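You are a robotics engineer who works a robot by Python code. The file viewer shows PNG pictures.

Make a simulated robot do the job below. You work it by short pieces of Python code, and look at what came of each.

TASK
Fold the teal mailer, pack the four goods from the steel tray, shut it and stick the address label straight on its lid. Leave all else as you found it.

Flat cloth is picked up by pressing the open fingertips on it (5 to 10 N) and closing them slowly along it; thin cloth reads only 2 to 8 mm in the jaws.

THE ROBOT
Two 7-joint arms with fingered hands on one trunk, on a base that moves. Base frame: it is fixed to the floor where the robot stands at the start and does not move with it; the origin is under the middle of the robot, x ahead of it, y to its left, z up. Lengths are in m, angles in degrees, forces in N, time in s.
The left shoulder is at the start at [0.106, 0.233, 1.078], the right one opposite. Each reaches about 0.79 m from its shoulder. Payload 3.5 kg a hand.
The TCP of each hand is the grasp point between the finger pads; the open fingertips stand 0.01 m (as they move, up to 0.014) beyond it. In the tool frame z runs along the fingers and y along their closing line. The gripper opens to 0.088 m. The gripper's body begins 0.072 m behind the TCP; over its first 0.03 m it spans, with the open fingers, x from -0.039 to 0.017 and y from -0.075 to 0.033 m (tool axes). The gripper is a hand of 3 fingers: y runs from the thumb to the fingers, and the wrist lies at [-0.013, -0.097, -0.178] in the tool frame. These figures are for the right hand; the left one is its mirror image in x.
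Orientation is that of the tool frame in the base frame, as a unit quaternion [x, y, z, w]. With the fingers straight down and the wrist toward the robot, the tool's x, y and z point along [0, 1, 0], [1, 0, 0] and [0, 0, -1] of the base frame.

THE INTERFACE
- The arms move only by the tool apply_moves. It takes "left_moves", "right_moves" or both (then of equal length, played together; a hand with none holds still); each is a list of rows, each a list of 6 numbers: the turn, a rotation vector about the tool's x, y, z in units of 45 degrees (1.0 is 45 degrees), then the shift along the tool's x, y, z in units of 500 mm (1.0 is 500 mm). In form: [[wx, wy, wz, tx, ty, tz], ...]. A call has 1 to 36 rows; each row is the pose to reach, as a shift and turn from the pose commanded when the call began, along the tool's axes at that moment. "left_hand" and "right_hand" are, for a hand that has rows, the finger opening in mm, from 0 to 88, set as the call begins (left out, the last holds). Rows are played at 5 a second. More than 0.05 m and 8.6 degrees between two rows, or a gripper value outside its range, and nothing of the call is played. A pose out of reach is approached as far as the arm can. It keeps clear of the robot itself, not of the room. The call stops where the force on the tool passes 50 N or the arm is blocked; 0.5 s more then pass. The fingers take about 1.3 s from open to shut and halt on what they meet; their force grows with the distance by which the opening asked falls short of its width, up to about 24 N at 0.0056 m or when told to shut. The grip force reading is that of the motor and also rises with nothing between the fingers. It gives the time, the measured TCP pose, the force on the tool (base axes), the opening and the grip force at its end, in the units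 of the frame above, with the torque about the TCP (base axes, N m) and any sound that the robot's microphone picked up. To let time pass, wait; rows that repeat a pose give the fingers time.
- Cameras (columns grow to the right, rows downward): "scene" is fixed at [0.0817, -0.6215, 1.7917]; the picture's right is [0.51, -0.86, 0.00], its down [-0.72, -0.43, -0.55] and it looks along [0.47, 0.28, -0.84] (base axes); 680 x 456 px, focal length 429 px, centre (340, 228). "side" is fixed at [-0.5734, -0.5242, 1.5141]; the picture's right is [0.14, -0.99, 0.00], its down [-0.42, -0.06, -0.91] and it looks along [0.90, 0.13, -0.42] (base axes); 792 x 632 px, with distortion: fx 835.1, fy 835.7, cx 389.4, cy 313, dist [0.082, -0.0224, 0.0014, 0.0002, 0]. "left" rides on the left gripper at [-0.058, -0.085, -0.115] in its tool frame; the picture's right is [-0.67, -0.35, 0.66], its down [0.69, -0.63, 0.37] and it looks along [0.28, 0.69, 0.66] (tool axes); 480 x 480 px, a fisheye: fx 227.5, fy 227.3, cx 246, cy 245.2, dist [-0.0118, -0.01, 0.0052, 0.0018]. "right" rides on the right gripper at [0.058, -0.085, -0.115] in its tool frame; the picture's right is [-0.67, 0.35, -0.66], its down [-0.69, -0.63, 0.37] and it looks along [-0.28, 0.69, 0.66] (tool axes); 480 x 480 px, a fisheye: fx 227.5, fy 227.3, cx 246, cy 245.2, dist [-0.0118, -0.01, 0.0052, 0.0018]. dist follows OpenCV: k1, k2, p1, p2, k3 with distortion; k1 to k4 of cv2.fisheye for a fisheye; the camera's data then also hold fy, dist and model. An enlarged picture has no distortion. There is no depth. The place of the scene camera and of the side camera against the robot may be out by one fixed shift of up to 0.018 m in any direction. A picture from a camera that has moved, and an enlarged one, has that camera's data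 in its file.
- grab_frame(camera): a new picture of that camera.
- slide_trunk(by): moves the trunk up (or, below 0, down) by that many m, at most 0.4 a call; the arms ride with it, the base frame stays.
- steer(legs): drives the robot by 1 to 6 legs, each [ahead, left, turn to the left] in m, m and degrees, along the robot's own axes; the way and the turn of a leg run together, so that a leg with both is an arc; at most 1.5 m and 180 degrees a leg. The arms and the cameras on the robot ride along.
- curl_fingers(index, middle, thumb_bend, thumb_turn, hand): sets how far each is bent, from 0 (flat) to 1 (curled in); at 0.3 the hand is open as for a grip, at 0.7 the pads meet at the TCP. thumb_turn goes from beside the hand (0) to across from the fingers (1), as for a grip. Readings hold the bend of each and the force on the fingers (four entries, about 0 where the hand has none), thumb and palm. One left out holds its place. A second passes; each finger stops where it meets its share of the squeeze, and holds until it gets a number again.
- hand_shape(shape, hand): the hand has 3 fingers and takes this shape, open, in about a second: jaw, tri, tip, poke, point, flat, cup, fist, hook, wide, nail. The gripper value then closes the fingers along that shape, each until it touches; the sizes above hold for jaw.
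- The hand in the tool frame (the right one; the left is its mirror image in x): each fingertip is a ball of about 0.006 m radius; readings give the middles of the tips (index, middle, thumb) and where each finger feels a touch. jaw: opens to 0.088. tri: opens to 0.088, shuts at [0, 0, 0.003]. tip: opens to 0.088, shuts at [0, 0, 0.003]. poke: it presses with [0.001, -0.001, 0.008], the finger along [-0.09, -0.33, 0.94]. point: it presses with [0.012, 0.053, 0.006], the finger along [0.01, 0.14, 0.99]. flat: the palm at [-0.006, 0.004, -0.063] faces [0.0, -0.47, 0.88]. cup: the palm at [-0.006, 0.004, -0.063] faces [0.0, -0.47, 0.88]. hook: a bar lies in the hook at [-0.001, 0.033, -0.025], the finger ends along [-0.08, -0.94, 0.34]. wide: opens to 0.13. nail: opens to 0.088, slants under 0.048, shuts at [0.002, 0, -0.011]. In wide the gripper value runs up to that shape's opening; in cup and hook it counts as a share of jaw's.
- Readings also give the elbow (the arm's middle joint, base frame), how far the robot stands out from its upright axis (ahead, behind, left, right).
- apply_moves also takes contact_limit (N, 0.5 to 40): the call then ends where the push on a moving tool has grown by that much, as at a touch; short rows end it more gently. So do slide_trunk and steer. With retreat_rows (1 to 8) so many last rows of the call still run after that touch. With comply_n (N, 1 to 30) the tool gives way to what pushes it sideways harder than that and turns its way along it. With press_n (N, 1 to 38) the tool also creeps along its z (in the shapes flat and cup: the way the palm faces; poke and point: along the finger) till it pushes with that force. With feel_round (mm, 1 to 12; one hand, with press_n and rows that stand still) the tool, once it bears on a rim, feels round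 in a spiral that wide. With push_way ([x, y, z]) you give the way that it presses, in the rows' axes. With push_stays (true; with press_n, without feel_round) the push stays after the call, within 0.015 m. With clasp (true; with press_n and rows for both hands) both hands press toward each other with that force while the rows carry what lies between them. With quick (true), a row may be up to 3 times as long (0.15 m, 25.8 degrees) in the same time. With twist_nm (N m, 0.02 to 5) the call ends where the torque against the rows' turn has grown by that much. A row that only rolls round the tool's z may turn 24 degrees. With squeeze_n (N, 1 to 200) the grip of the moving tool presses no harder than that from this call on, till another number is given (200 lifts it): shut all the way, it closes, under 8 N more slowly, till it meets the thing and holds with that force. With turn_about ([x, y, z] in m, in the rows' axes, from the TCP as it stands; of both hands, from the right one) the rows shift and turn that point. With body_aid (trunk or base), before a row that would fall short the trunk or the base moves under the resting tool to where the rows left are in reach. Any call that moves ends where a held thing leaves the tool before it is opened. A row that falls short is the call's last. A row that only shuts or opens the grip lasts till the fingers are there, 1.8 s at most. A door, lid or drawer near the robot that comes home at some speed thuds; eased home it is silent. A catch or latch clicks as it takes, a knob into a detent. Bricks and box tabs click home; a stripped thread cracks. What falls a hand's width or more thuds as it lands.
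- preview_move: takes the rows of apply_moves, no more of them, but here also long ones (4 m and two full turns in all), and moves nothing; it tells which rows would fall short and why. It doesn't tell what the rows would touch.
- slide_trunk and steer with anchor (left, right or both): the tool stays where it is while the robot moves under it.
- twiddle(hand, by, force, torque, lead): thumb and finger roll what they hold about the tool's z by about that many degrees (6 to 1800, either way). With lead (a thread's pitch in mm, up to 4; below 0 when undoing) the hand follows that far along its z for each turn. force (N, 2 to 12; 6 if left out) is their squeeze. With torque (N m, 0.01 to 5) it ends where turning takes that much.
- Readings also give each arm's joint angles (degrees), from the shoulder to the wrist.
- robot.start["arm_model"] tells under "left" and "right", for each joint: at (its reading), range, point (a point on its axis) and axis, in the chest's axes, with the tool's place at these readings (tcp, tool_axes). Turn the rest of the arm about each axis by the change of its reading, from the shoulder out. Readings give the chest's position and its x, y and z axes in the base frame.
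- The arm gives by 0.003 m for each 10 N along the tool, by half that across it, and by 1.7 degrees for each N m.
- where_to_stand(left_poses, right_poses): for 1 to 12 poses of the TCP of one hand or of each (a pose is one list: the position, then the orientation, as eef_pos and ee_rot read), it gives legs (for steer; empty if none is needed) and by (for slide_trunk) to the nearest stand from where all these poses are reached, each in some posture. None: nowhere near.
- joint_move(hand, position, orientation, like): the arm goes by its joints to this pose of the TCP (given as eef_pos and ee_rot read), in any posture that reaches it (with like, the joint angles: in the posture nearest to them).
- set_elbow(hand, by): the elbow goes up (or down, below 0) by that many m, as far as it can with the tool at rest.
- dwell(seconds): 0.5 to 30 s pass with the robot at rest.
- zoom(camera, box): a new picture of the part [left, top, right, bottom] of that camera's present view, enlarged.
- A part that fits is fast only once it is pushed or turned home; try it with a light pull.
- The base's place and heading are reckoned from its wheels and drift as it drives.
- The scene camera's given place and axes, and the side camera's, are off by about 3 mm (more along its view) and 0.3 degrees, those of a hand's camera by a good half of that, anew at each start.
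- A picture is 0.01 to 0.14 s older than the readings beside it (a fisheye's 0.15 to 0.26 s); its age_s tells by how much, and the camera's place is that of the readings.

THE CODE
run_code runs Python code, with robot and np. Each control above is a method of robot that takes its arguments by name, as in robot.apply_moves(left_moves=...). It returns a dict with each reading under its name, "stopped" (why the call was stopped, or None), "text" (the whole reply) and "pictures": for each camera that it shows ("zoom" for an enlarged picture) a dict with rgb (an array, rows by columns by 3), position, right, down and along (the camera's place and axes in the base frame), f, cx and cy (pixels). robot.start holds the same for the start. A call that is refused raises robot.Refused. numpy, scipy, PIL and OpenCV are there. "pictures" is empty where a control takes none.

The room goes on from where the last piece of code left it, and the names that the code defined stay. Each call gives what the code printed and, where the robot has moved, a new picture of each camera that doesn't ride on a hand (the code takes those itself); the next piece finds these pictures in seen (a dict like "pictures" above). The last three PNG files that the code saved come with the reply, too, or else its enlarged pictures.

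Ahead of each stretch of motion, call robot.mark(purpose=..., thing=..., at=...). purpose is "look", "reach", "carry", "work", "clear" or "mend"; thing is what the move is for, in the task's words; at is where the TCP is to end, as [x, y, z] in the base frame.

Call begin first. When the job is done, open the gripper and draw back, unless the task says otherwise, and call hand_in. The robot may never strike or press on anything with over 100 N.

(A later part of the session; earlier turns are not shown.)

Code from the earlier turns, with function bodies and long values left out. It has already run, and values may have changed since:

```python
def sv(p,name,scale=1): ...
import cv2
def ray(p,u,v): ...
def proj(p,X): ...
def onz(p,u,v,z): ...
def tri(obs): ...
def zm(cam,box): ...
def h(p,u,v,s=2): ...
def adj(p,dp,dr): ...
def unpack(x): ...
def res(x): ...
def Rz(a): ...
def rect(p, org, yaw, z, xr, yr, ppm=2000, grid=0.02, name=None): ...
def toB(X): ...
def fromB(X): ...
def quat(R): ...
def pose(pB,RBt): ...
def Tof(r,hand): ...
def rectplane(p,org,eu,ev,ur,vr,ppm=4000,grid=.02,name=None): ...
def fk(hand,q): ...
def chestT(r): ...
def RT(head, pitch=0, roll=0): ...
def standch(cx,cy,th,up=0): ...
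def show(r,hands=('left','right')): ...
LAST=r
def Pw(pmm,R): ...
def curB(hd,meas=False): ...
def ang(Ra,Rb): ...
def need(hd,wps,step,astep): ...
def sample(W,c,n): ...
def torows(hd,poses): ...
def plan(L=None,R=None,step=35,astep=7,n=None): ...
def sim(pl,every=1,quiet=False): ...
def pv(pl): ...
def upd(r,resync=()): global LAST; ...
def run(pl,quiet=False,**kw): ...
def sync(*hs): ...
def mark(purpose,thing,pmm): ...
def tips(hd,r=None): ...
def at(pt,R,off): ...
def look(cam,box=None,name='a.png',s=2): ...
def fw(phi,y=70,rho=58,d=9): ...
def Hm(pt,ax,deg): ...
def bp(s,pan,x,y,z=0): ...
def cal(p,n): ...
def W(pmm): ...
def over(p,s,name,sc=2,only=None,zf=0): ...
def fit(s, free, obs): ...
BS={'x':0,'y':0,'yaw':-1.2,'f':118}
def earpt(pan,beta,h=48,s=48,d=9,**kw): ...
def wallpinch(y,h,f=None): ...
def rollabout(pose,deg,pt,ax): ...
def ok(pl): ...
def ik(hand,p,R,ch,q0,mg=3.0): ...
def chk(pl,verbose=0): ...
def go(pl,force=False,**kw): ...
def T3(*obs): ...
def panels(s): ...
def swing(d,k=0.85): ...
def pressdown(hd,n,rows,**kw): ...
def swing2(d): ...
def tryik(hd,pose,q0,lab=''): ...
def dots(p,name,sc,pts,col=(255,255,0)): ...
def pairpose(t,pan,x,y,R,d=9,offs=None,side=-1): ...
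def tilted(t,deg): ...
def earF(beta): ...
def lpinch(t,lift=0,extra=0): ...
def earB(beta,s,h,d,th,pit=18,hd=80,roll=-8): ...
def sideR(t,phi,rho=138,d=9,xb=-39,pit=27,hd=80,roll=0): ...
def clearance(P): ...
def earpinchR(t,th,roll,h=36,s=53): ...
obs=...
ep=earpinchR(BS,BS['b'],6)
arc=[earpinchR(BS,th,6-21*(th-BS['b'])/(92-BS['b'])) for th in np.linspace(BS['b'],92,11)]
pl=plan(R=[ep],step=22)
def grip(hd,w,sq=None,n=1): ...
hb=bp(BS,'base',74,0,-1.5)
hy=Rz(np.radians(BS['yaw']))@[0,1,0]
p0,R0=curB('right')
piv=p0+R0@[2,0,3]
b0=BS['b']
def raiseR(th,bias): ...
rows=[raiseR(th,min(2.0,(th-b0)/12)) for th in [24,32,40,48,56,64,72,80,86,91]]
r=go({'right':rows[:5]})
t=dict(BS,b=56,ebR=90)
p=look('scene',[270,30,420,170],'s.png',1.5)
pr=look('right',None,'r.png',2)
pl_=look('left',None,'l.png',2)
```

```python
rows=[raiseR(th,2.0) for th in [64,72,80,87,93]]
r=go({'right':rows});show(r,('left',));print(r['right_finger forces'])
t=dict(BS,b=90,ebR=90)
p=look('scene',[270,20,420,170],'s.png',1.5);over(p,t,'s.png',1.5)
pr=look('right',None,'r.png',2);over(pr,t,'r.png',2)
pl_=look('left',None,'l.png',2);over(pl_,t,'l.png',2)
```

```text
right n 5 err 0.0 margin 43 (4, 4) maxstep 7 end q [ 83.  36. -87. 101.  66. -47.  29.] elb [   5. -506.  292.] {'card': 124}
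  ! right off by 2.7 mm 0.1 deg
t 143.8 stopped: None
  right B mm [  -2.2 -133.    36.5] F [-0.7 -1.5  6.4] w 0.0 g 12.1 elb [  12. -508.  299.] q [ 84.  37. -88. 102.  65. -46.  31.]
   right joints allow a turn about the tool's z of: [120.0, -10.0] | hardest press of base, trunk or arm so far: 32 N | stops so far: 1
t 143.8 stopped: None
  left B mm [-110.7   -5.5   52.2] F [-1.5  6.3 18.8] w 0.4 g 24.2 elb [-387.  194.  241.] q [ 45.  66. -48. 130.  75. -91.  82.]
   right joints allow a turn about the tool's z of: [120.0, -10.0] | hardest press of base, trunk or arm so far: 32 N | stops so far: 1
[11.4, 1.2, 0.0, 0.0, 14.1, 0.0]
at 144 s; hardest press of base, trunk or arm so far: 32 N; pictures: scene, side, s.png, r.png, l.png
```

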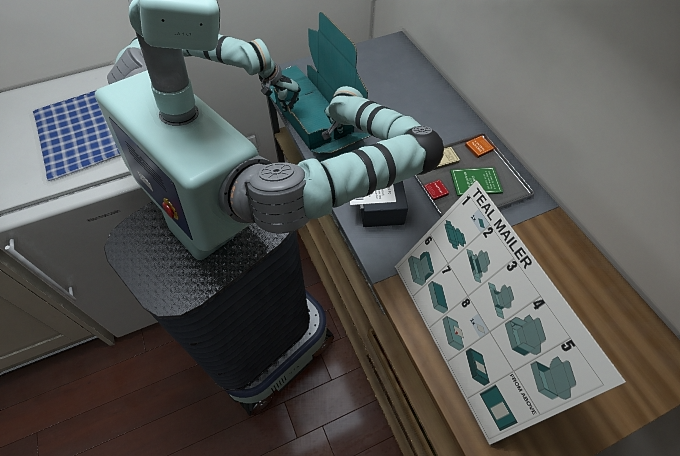

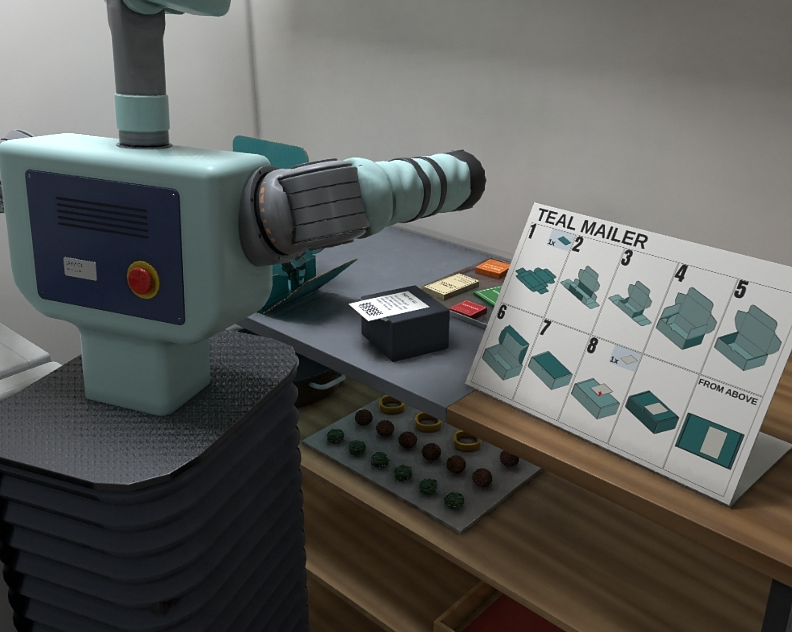

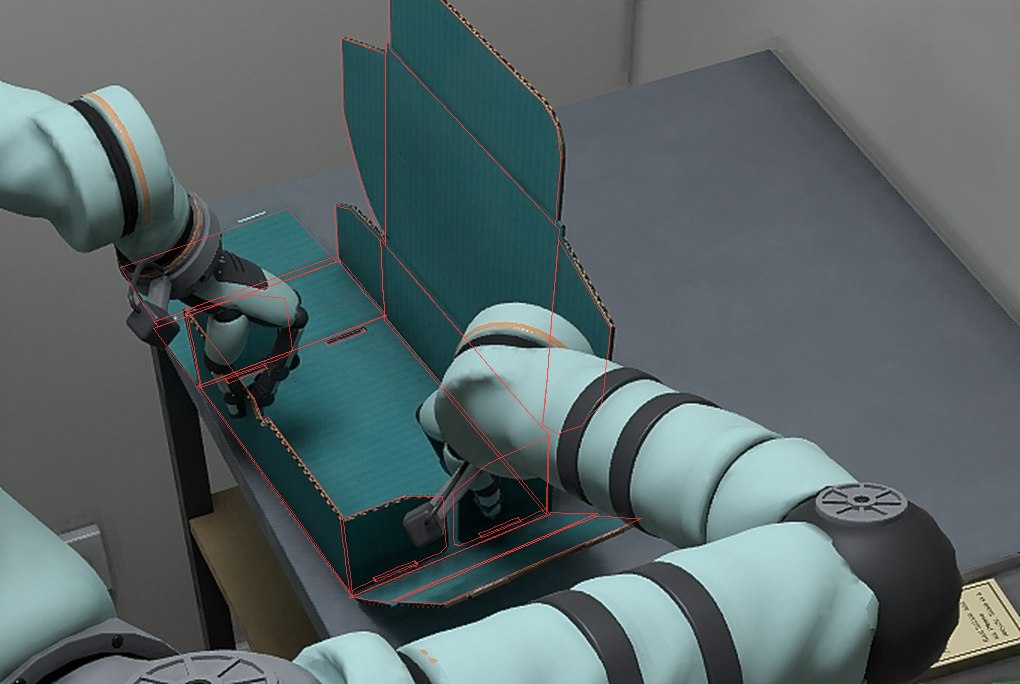

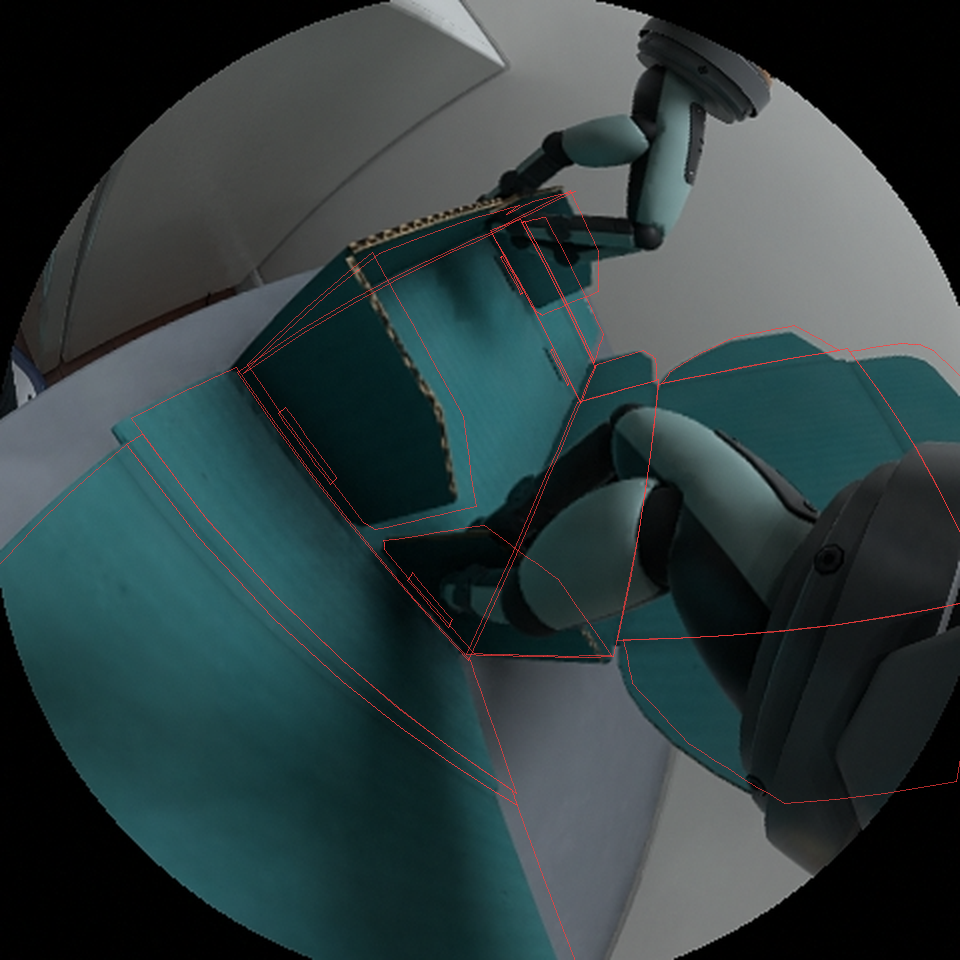

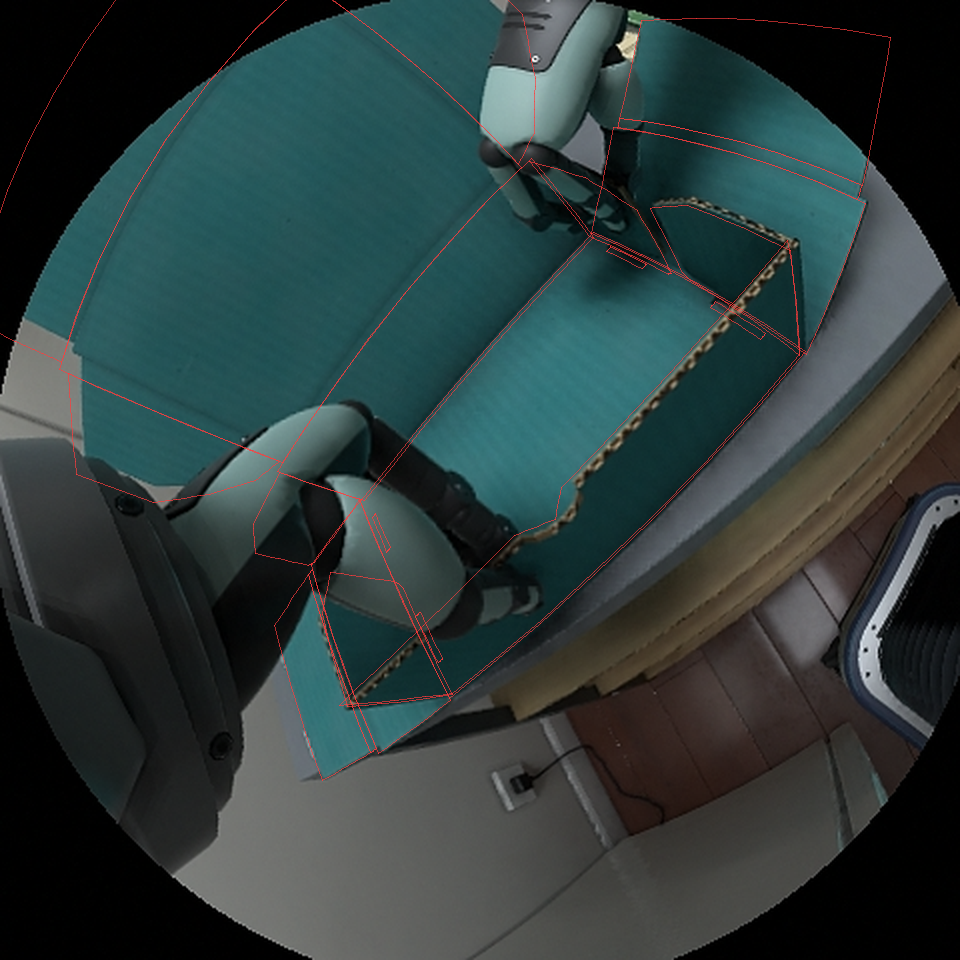

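```python
mark('work','teal mailer: hold the back wall upright',curB('right')[0])
cR0=curB('right')
r=pressdown('right',18,[cR0]*4,squeeze_n=30,right_hand=0)
print(r['right_finger forces'])
BS.update(b=91,ebR=90,lid=-3)
mark('reach','teal mailer: back left ear',bp(BS,'ebL',74+40,165,-9))
l0=curB('left')
r=run({'left':[(l0[0]+[0,3,6],l0[1])]*3},left_hand=40)
Rl=RT(-25,-15)
r=go(plan(L=[(l0[0]+[-8,4,45],l0[1]),(np.array([-85,70,125.]),Rl)],step=28));sync('left')
r=robot.hand_shape(shape='flat',hand='left');upd(r,('left',));show(r)
print(r['left_fingertips'],r['right_finger forces'])
BS['f']=68
p=look('scene',[270,20,420,170],'s.png',1.5);over(p,BS,'s.png',1.5)
pr=look('right',None,'r.png',2);over(pr,BS,'r.png',2)
pl_=look('left',None,'l.png',2);over(pl_,BS,'l.png',2)
```

```text
t 144.9 stopped: None
  right B mm [  -2.6 -131.9   33. ] F [-1.6  0.4 17.1] w 0.0 g 23.6 elb [  10. -506.  294.] q [ 84.  37. -88. 102.  64. -46.  30.]
   right joints allow a turn about the tool's z of: [120.0, -210.0] | hardest press of base, trunk or arm so far: 32 N | stops so far: 1
[18.5, 8.1, 0.1, 0.0, 26.4, 0.1]
  ! left off by 3.9 mm 0.3 deg
t 146.7 stopped: None
  left B mm [-111.1   -2.9   49.5] F [-0.3 -0.1  0.4] w 41.5 g 0.1 elb [-392.  195.  242.] q [ 45.  66. -48. 130.  75. -90.  81.]
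   left joints allow a turn about the tool's z of: [140.0, -50.0] | hardest press of base, trunk or arm so far: 32 N | stops so far: 1
left n 6 err 0.0 margin 14 (4, 0) maxstep 13 end q [ 53.  70. -39. 110. 110. -92.  29.] elb [-388.  204.  282.] {}
t 148.4 stopped: None
  left B mm [-87.1  70.4 125.2] F [-0.2  0.2  0.3] w 40.6 g 0.0 elb [-392.  208.  288.] q [ 53.  72. -39. 112. 110. -90.  29.]
   left joints allow a turn about the tool's z of: [70.0, -100.0] | hardest press of base, trunk or arm so far: 32 N | stops so far: 1
t 149.3 stopped: None
  left B mm [-87.3  70.  125. ] F [-0.6  0.   0. ] w 0.0 g 0.1 elb [-392.  208.  288.] q [ 53.  72. -39. 112. 110. -90.  29.]
  right B mm [  -2.5 -131.9   32.7] F [-2.6 -0.7 18.6] w 0.0 g 23.9 elb [  10. -506.  294.] q [ 84.  37. -88. 102.  64. -46.  31.]
   hardest press of base, trunk or arm so far: 32 N | stops so far: 1
[[-0.0094, 0.0805, -0.0189], [0.0085, 0.0841, -0.0114], [-0.0397, 0.0433, -0.0381]] [18.9, 8.6, 0.1, 0.0, 27.6, 0.1]
at 149 s; hardest press of base, trunk or arm so far: 32 N; pictures: scene, side, s.png, r.png, l.png
```

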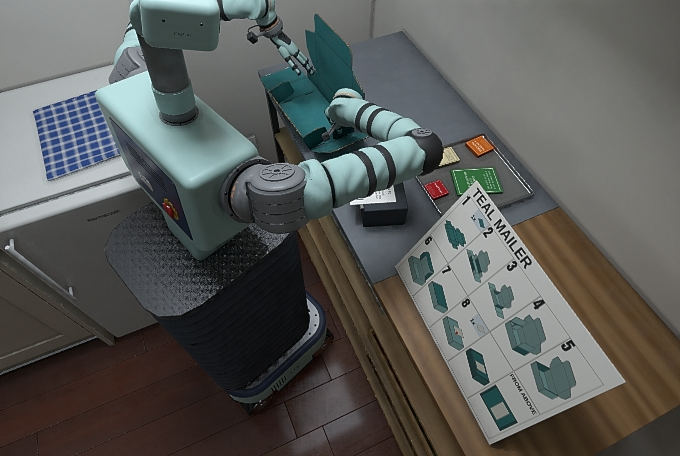

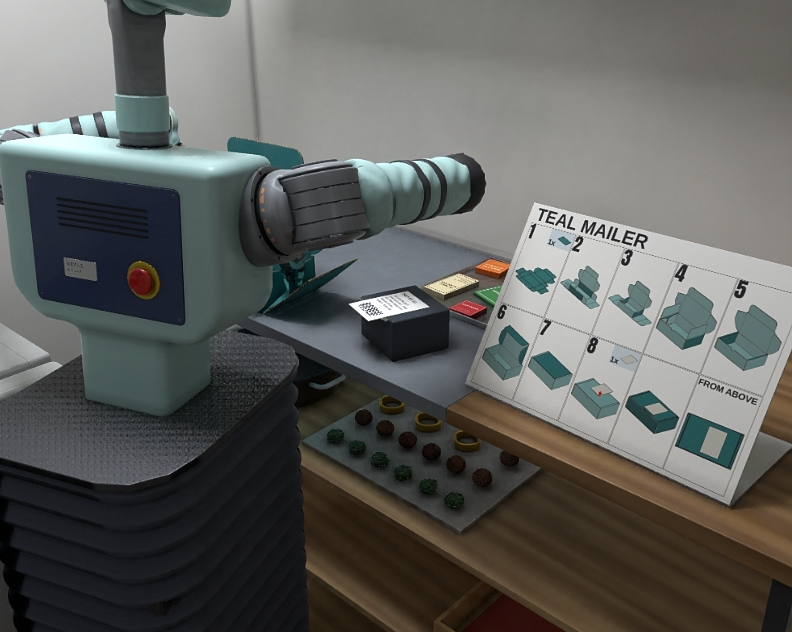

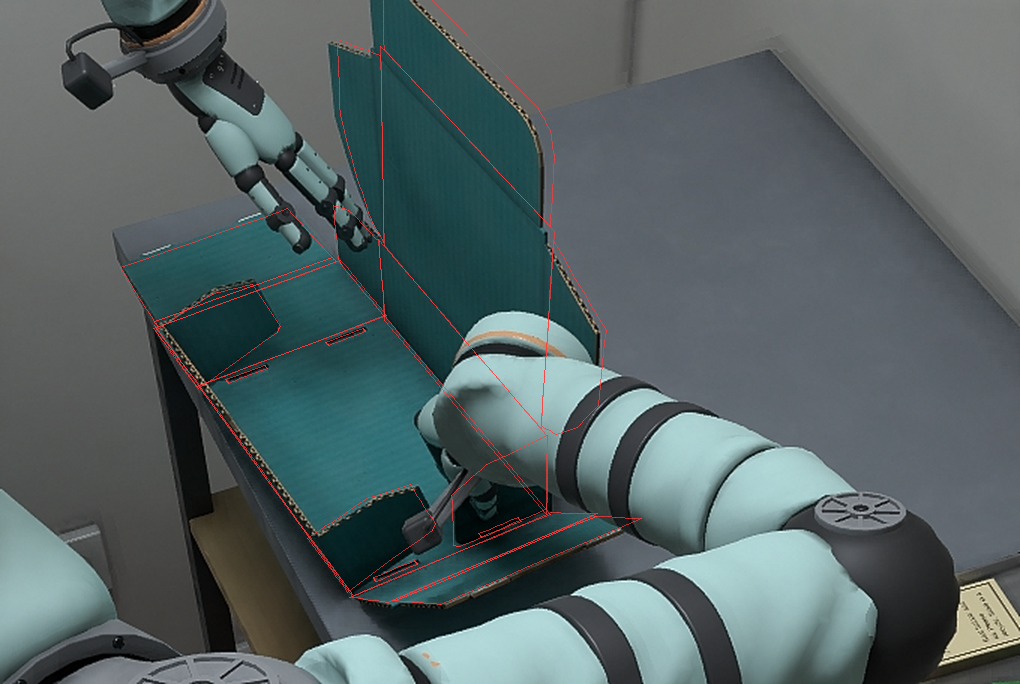

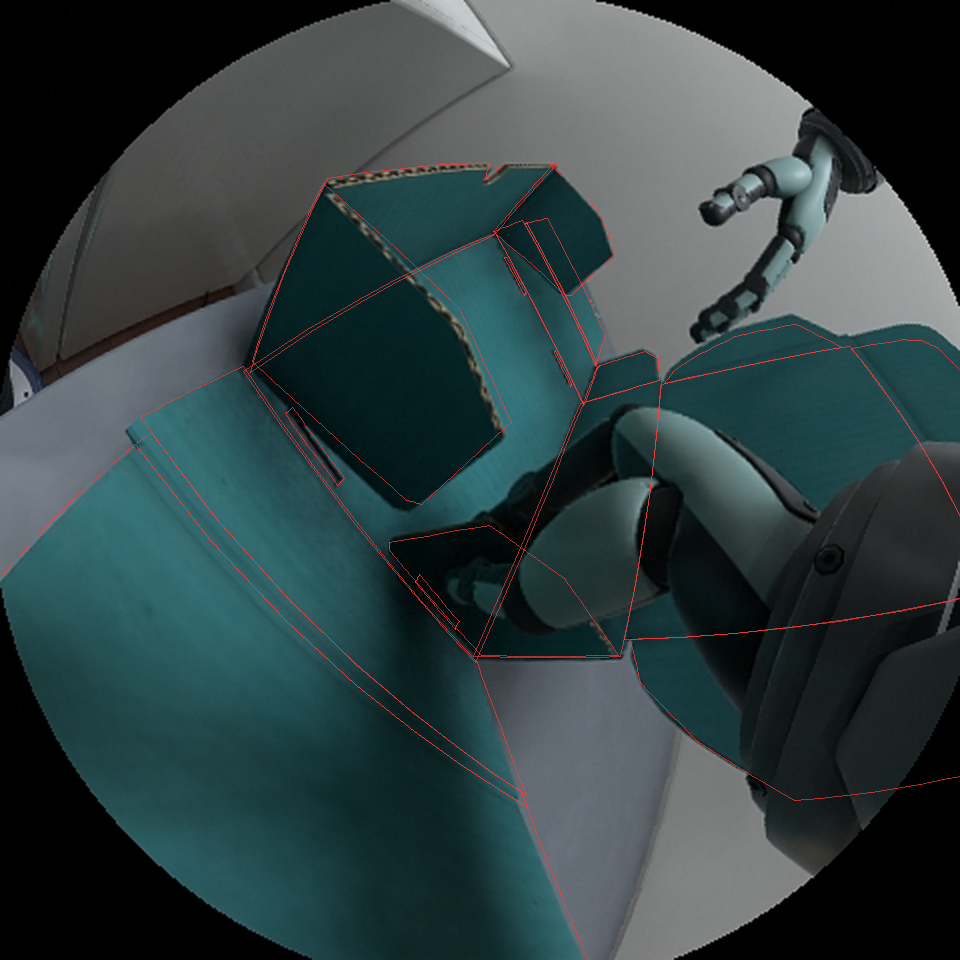

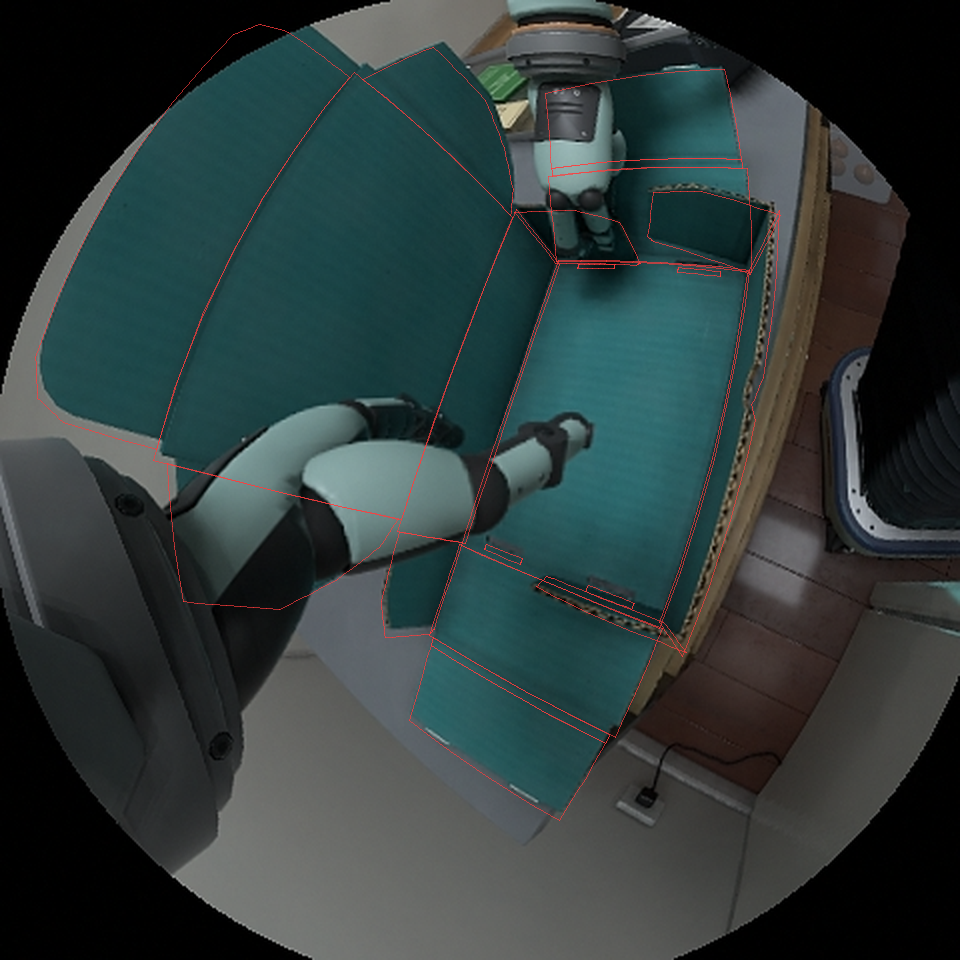

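```python
BS.update(f=69.5,b=92,lid=-2,efL=92)
def caps(a,b,r0,r1,n=7,nm=''): return [(np.array(a,float)+(np.array(b,float)-a)*k,r0+(r1-r0)*k,nm) for k in np.linspace(0,1,n)]
def handS(hd,tp=None,kind='flat'):
    m=np.array([-1,1,1.]) if hd=='left' else np.ones(3)
    tp=np.array(tp if tp is not None else LAST[hd+'_fingertips'],float);tp=tp*1000 if np.abs(tp).max()<1 else tp
    S=[]
    K=[np.array([8,22,-57.])*m,np.array([-10,24,-56.])*m]
    for i,nm in enumerate(('index','middle')):
        if kind=='flat': S+=caps(tp[i],K[i],6,8.5,9,nm)
        else:
            d=tp[i]+[0,1,-19];S+=caps(tp[i],d,6,7.5,3,nm)+caps(d,K[i]+[0,6,0],7.5,9,6,nm)
    tb=np.array([12,-35,-80.])*m
    if kind=='flat': S+=caps(tp[2],tb,6,13,10,'thumb')
    else:
        d=tp[2]+[0,-2,-19];e=d+(np.array([3,-48,-62.])*m-d);S+=caps(tp[2],d,6,8,3,'thumb')+caps(d,e,8,10,6,'thumb')+caps(e,tb,12,14,3,'thumb')
    S+=caps(np.array([-2,12,-70.])*m,np.array([-6,-40,-105.])*m,17,20,4,'palm')
    S+=[(np.array([-10,-62,-130.])*m,42,'flange'),(np.array([62,-92,-122.])*m,21,'cam'),(np.array([-13,-97,-178.])*m,48,'wrist')]
    return S
def pdist(T,poly,P):
    L=(P-T[:3,3])@T[:3,:3];V=np.array(poly,float);A=V;Bq=np.roll(V,-1,0);out=[]
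    for x,y,z in L:
        d=cv2.pointPolygonTest(V.astype(np.float32).reshape(-1,1,2),(float(x),float(y)),True)
        out.append(np.hypot(max(0,-d),max(0,abs(z+1.5)-1.5)))
    return np.array(out)
def gaps(S,pose,t,lim=8,skip=()):
    P=np.array([pose[0]+pose[1]@s[0] for s in S]);r=np.array([s[1] for s in S]);out={}
    for k,(T,poly) in panels(t).items():
        if k.startswith('sl') or k in skip: continue
        d=pdist(T,poly,P)-r
        for i in np.where(d<lim)[0]:
            key=k+':'+S[i][2];out[key]=min(out.get(key,99),round(float(d[i])))
    d=P[:,2]-r
    for i in np.where(d<lim)[0]:
        key='table:'+S[i][2];out[key]=min(out.get(key,99),round(float(d[i])))
    return out
LF=np.array(LAST['left_fingertips'])*1000;SL=handS('left')
def earL(beta,s=50,h=42,hd=-70,pit=-28,roll=-6,d=10):
    u=dict(BS);u['ebL']=beta;return pairpose(u,'ebL',74+h,113+s,RT(u['yaw']+hd,pit,roll),d,LF[:2]),u
seq=[earL(0,50,38,d=16)]+[earL(b_,50,38+8*min(1,b_/80),hd=-70+10*min(1,b_/90),d=13-4*min(1,b_/40)) for b_ in list(np.arange(10,170,14))+[170]]
for q_,u in seq: print(u['ebL'],(q_[0]+q_[1]@LF[0]).round(),gaps(SL,q_,u))
st=seq[0][0];Rb=Rz(np.radians(BS['yaw']))
Lw=[(st[0]+Rb@[-55,45,55],RT(BS['yaw']-52,-28,-3)),(st[0]+Rb@[-12,42,30],st[1]),(st[0]+Rb@[3,22,10],st[1]),st]
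pl=plan(L=Lw,step=28)
for q_ in pl['left']: print((q_[0]+q_[1]@LF[0]).round(),gaps(SL,q_,BS))
chk({'left':pl['left']+[s[0] for s in seq[1:]]},3)
```

```text
0 [ 35. 143.  45.] {'ebL:index': 5}
10 [ 23. 144.  46.] {'ebL:index': 3}
24 [  9. 143.  47.] {'ebL:index': 2}
38 [ -4. 138.  48.] {'ebL:index': 0}
52 [-15. 130.  49.] {'ebL:index': 0}
66 [-24. 120.  50.] {'ebL:index': 0}
80 [-30. 107.  51.] {'ebL:index': 0}
94 [-32.  93.  51.] {'ebL:index': 0}
108 [-31.  79.  51.] {'ebL:index': 0, 'ebL:middle': 5}
122 [-25.  65.  51.] {'ebL:index': 0, 'ebL:middle': 1}
136 [-19.  56.  51.] {'ebL:index': 3, 'ebL:middle': 0}
150 [-12.  49.  51.] {'ebL:index': 7, 'ebL:middle': 0}
164 [-3. 43. 52.] {'ebL:middle': 0, 'dL:flange': 3}
170 [ 2. 41. 52.] {'b:middle': 8, 'ebL:middle': 0, 'dL:flange': -1}
[-14.  49. 120.] {}
[-11.  72. 116.] {}
[ -9.  94. 113.] {}
[ -7. 117. 110.] {}
[ -6. 141. 107.] {}
[ -4. 164. 104.] {}
[ -3. 187. 101.] {}
[  4. 191.  93.] {}
[ 12. 186.  83.] {}
[ 21. 181.  73.] {}
[ 35. 166.  56.] {}
[ 35. 143.  45.] {'ebL:index': 5}
   0 [-82.  96. 124.] [ 54.  71. -39. 105. 113. -93.  22.] [-388.  206.  286.]
   3 [-68. 173. 123.] [  59.   67.  -40.   84.  121. -104.    3.] [-362.  198.  286.]
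   6 [-53. 250. 121.] [  67.   59.  -42.   56.  122. -116.  -17.] [-312.  178.  292.]
   9 [ -7. 257.  93.] [  84.   39.  -59.   11.  124. -112.  -56.] [-213.   96.  314.]
   12 [ -7. 219.  66.] [  78.   47.  -67.   36.  130. -106.  -43.] [-246.  131.  297.]
   15 [-51. 202.  69.] [  73.   61.  -67.   63.  130. -100.  -29.] [-308.  177.  306.]
   18 [-73. 163.  71.] [ 71.  67. -68.  79. 128. -94. -17.] [-334.  191.  314.]
   21 [-60. 126.  71.] [ 73.  64. -69.  82. 126. -94. -11.] [-318.  183.  313.]
   24 [-39. 110.  72.] [ 75.  59. -70.  78. 126. -94. -10.] [-298.  172.  311.]
left n 25 err 4.7 margin 9 (4, 9) maxstep 20 end q [ 75.  59. -70.  78. 126. -94. -10.] elb [-298.  172.  311.] {}
at 149 s; hardest press of base, trunk or arm so far: 32 N; pictures: none, as the robot has not moved
```

```python
def bx(x,y,z,t=None):
    t=t or BS;return np.array([t['x'],t['y'],0])+Rz(np.radians(t['yaw']))@np.array([x,y,z],float)
def hdL(b_): return -68+8*min(1,b_/90)+10*max(0,(b_-90)/80)
seq=[earL(0,50,38,hd=-68,d=15)]+[earL(b_,50,38+8*min(1,b_/80),hd=hdL(b_),d=13-4*min(1,b_/40),roll=-6+6*max(0,(b_-110)/60)) for b_ in list(np.arange(12,170,14.3))+[171]]
for q_,u in seq: print(round(u['ebL']),(q_[0]+q_[1]@LF[0]).round(),gaps(SL,q_,u))
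st=seq[0][0]
Lw=[at(bx(35,150,108),RT(BS['yaw']-52,-28,-3),LF[0]),at(bx(66,168,88),RT(BS['yaw']-63,-28,-5),LF[0]),at(bx(87,168,68),st[1],LF[0]),st]
pl=plan(L=Lw,step=26)
for q_ in pl['left']: print((q_[0]+q_[1]@LF[0]).round(),gaps(SL,q_,BS))
chk({'left':pl['left']+[s[0] for s in seq[1:]]},3)
```

```text
0 [ 34. 143.  45.] {'ebL:index': 4}
12 [ 21. 144.  46.] {'ebL:index': 2}
26 [  7. 142.  47.] {'ebL:index': 1}
41 [ -7. 136.  48.] {'ebL:index': 0}
55 [-17. 128.  49.] {'ebL:index': 0}
69 [-26. 117.  50.] {'ebL:index': 0}
84 [-31. 104.  51.] {'ebL:index': 0}
98 [-32.  89.  51.] {'ebL:index': 0, 'ebL:middle': 8}
112 [-30.  75.  51.] {'ebL:index': 0, 'ebL:middle': 4}
126 [-23.  62.  51.] {'ebL:index': 0, 'ebL:middle': 1}
141 [-16.  53.  51.] {'ebL:index': 3, 'ebL:middle': 0}
155 [-8. 45. 51.] {'ebL:index': 7, 'ebL:middle': 0}
169 [ 2. 40. 51.] {'b:middle': 8, 'ebL:middle': 0}
171 [ 3. 40. 51.] {'b:middle': 7, 'ebL:middle': 0}
[-15.  45. 120.] {}
[-15.  64. 117.] {}
[-14.  84. 114.] {}
[-15. 103. 111.] {}
[-15. 124. 109.] {}
[ -6. 135. 101.] {}
[  7. 144.  93.] {}
[ 20. 150.  82.] {}
[ 35. 151.  67.] {}
[ 34. 143.  45.] {'ebL:index': 4}
   0 [-83.  93. 126.] [ 55.  71. -40. 105. 114. -94.  22.] [-385.  205.  287.]
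   3 [-70. 163. 128.] [  61.   66.  -43.   84.  123. -108.    3.] [-353.  196.  291.]
   6 [-33. 214. 113.] [  69.   55.  -44.   56.  123. -119.  -19.] [-290.  164.  287.]
   9 [  4. 217.  66.] [  76.   40.  -47.   27.  114. -113.  -43.] [-228.  109.  284.]
   12 [-42. 209.  68.] [  65.   54.  -46.   57.  121. -113.  -25.] [-297.  164.  267.]
   15 [-71. 173.  71.] [  60.   61.  -47.   76.  122. -110.  -12.] [-335.  184.  268.]
   18 [-69. 128.  71.] [  60.   61.  -48.   85.  119. -106.   -1.] [-336.  184.  266.]
   21 [-48. 103.  72.] [  62.   58.  -49.   87.  113. -103.    6.] [-321.  177.  263.]
left n 23 err 0.0 margin 21 (4, 8) maxstep 20 end q [  62.   58.  -50.   87.  113. -103.    6.] elb [-320.  176.  263.] {}
at 149 s; hardest press of base, trunk or arm so far: 32 N; pictures: none, as the robot has not moved
```

```python
r=go(pl);print(tips('left').round(1),r['left_finger forces'])
mark('work','teal mailer: fold the back left ear',seq[-1][0][0])
r=go({'left':[s[0] for s in seq[1:4]]});show(r,('right',));print(tips('left').round(1),r['left_finger forces'])
t=seq[3][1]
p=look('scene',[270,20,420,170],'s.png',2);over(p,t,'s.png',2)
pr=look('right',None,'r.png',2);over(pr,t,'r.png',2)
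pl_=look('left',None,'l.png',2);over(pl_,t,'l.png',2)
```

```text
left n 10 err 0.0 margin 21 (4, 8) maxstep 20 end q [  76.   40.  -47.   27.  114. -113.  -43.] elb [-228.  109.  284.] {}
t 151.9 stopped: None
  left B mm [  3.8 217.8  63.7] F [-0.6 -0.3  0.3] w 0.0 g 0.0 elb [-233.  114.  280.] q [  75.   41.  -45.   31.  114. -114.  -41.]
   left joints allow a turn about the tool's z of: [0.0, -180.0] | hardest press of base, trunk or arm so far: 32 N | stops so far: 1
[[ 34.2 141.7  43.9]
 [ 52.9 145.9  35.2]
 [  6.  149.3  80. ]] [0.1, 0.1, 0.0, 0.0, 0.1, 0.0]
left n 3 err 0.0 margin 38 (4, 0) maxstep 10 end q [  65.   53.  -45.   58.  120. -114.  -24.] elb [-297.  165.  265.] {}
  ! left off by 2.6 mm 0.4 deg
t 152.9 stopped: None
  left B mm [-40.6 208.   66.1] F [ 0.6  1.5 -0.2] w 80.9 g 0.0 elb [-297.  162.  265.] q [  64.   54.  -44.   59.  120. -115.  -24.]
   left joints allow a turn about the tool's z of: [30.0, -140.0] | hardest press of base, trunk or arm so far: 32 N | stops so far: 1
t 152.9 stopped: None
  right B mm [  -2.  -134.    31.9] F [-2.1 -2.7 18.1] w 0.0 g 24.4 elb [   7. -507.  296.] q [ 84.  37. -88. 102.  64. -46.  31.]
   left joints allow a turn about the tool's z of: [30.0, -140.0] | hardest press of base, trunk or arm so far: 32 N | stops so far: 1
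[[ -5.  135.3  46. ]
 [ 13.1 139.4  37.6]
 [-34.2 139.8  82.2]] [1.3, 0.0, 0.1, 0.0, 0.0, 0.0]
at 153 s; hardest press of base, trunk or arm so far: 32 N; pictures: scene, side, s.png, r.png, l.png
```

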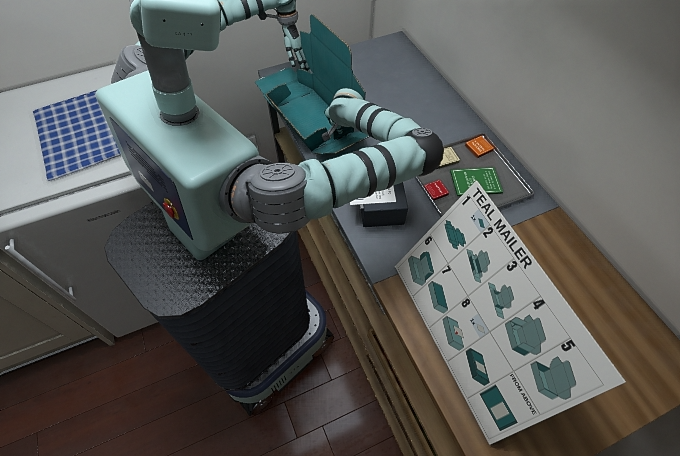

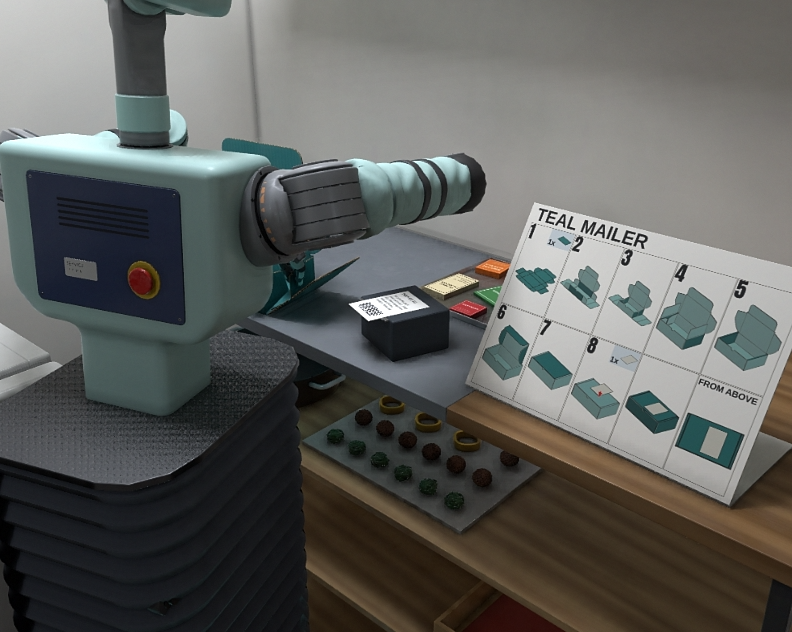

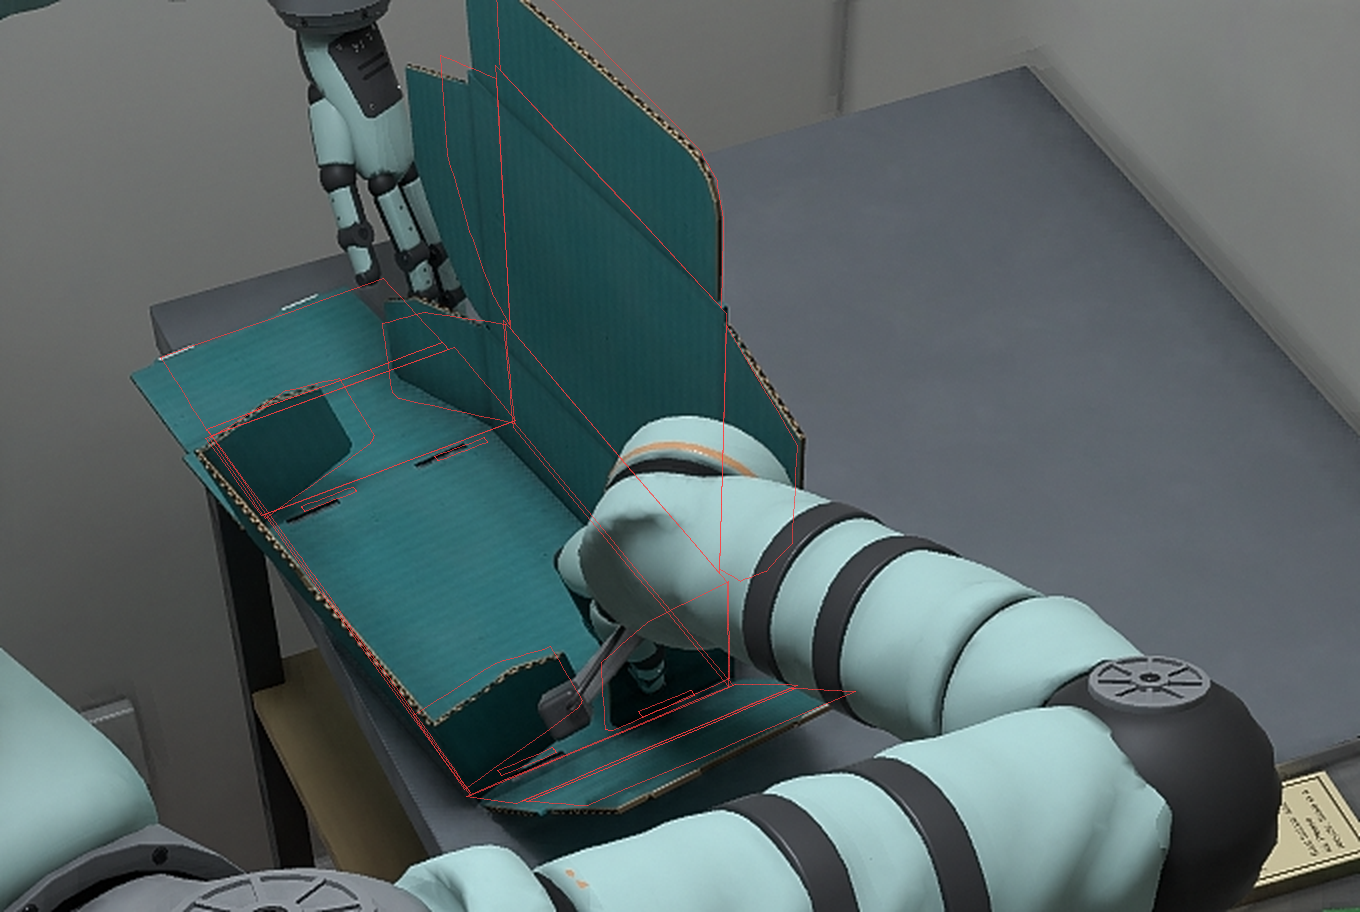

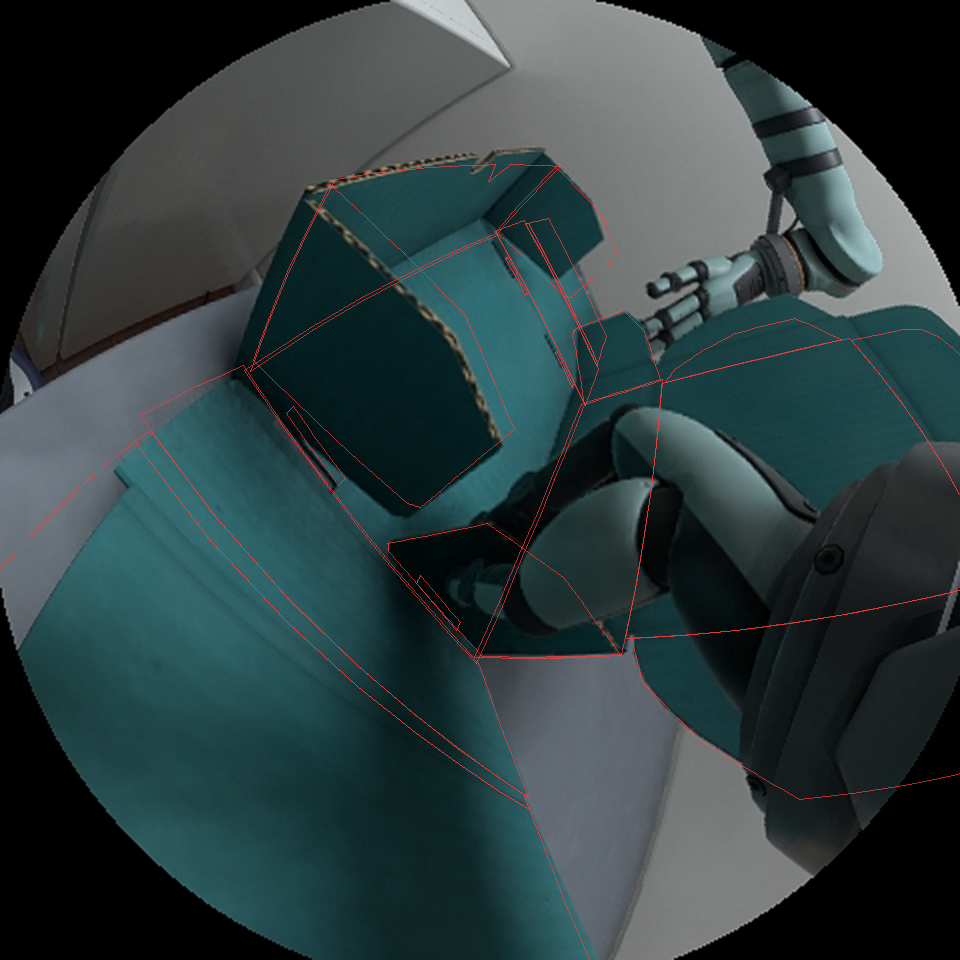

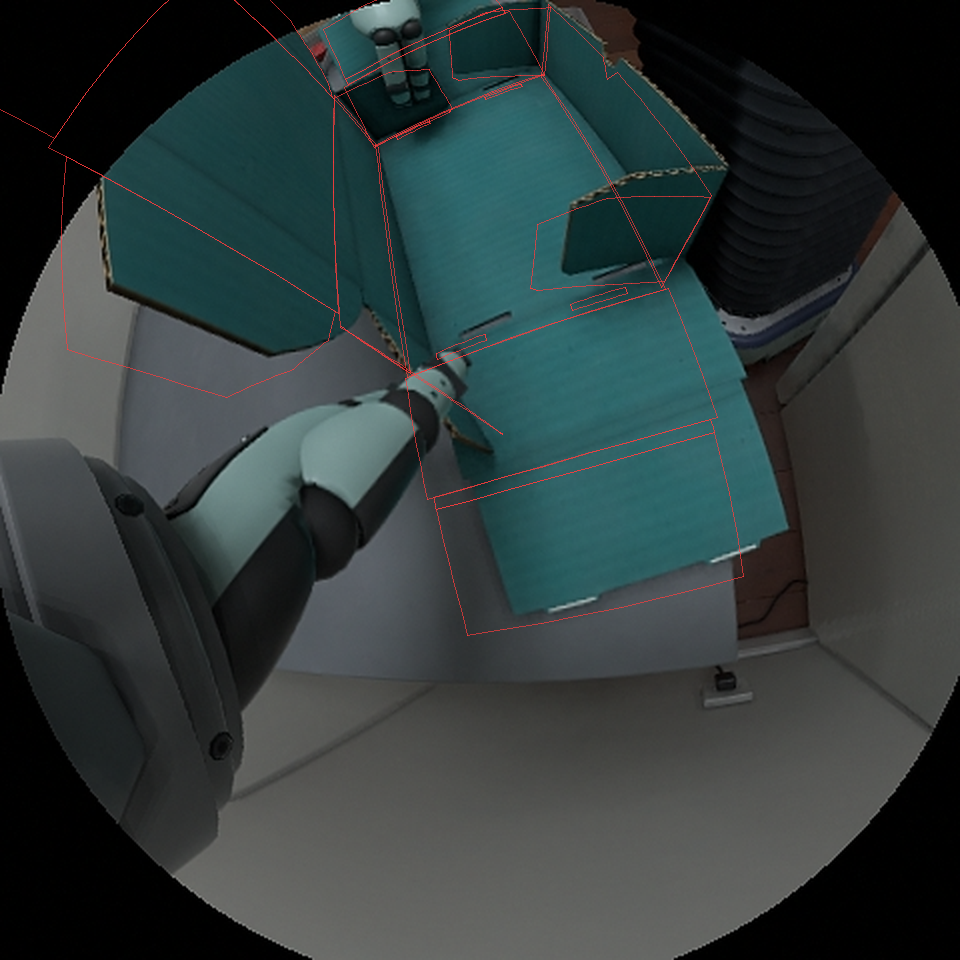

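```python
obs=[(p,2,'base',24,109.5,0,416,465),(p,2,'base',54,109.5,0,466,447),(p,2,'base',-55,109.5,0,287,520),(p,2,'iL',-69,260,0,131,377),(p,2,'iR',-69,-260,0,622,807),
(pl_,2,'iL',-69,260,0,788,528),(pl_,2,'iL',68.5,260,0,514,614),(pl_,2,'base',54,109.5,0,463,333),(pl_,2,'base',-24.5,109.5,0,594,277),(pl_,2,'f',-144.5,113,-1.5,726,168),(p,2,'f',-144.5,-113,-1.5,433,722),(pr,2,'f',-144.5,-113,-1.5,308,192),
(p,2,'ebL',125,184,-1.5,386,302),(pl_,2,'ebL',81,184,-1.5,492,453),(pl_,2,'efL',-126,184,-1.5,571,207),(p,2,'efL',-81,184,-1.5,351,448),(p,2,'dL',261,166,-1.5,408,67),(pl_,2,'dL',261,166,-1.5,109,288)]
BS['ebL']=25
fit(BS,['x','y','yaw','f','lid','ebL','efL','oR'],obs)
seq=[earL(b_,50,38+8*min(1,b_/80),hd=hdL(b_)-2,d=13-4*min(1,b_/40),roll=-6+6*max(0,(b_-110)/60)) for b_ in [38,52,66,80,94,108,122,136,150,162,171]]
for q_,u in seq: print(round(u['ebL']),(q_[0]+q_[1]@LF[0]).round(),gaps(SL,q_,u))
r=go({'left':[s[0] for s in seq[:5]]});show(r,('right',));print(tips('left').round(1),r['left_finger forces'])
t=seq[4][1]
p=look('scene',[270,20,420,170],'s.png',2);over(p,t,'s.png',2)
pl_=look('left',None,'l.png',2);over(pl_,t,'l.png',2)
```

```text
{'x': -41.1, 'y': -32.6, 'yaw': 9.8, 'f': 71.1, 'lid': -0.5, 'ebL': 16.6, 'efL': 87.7, 'oR': 40.9} res [4.8 3.2 5.7 4.8 1.6 2.5 3.7 4.9 4.2 1.1 3.8 2.4 2.2 2.7 2.1 0.8 1.8 1.9]
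38 [-22. 131.  48.] {'ebL:index': 0}
52 [-32. 123.  49.] {'ebL:index': 0}
66 [-40. 112.  50.] {'ebL:index': 0}
80 [-45.  99.  51.] {'ebL:index': 0}
94 [-47.  85.  51.] {'ebL:index': 0}
108 [-44.  71.  51.] {'ebL:index': 0, 'ebL:middle': 5}
122 [-38.  58.  51.] {'ebL:index': 0, 'ebL:middle': 1}
136 [-30.  48.  51.] {'ebL:index': 3, 'ebL:middle': 0}
150 [-22.  41.  51.] {'ebL:index': 6, 'ebL:middle': 0}
162 [-14.  37.  51.] {'ebL:middle': 0}
171 [-7. 34. 51.] {'b:middle': 7, 'ebL:middle': 0}
left n 5 err 0.0 margin 42 (5, 3) maxstep 7 end q [  56.   63.  -44.   85.  122. -109.   -4.] elb [-355.  193.  264.] {}
t 154.4 stopped: None
  left B mm [-90.5 154.3  71.2] F [-0.6  7.3  2.2] w 80.9 g 0.0 elb [-357.  192.  268.] q [  56.   64.  -44.   86.  122. -108.   -4.]
   left joints allow a turn about the tool's z of: [50.0, -130.0] | hardest press of base, trunk or arm so far: 32 N | stops so far: 1
t 154.4 stopped: None
  right B mm [  -1.4 -134.1   31.4] F [-1.4 -4.9 17.1] w 0.0 g 24.1 elb [   7. -507.  296.] q [ 84.  37. -88. 102.  64. -46.  31.]
   left joints allow a turn about the tool's z of: [50.0, -130.0] | hardest press of base, trunk or arm so far: 32 N | stops so far: 1
[[-47.6  91.1  50.5]
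 [-28.4  96.1  43.2]
 [-74.9  87.6  87.3]] [6.2, 1.0, 0.0, 0.1, 0.0, 0.0]
at 154 s; hardest press of base, trunk or arm so far: 32 N; pictures: scene, side, s.png, l.png
```

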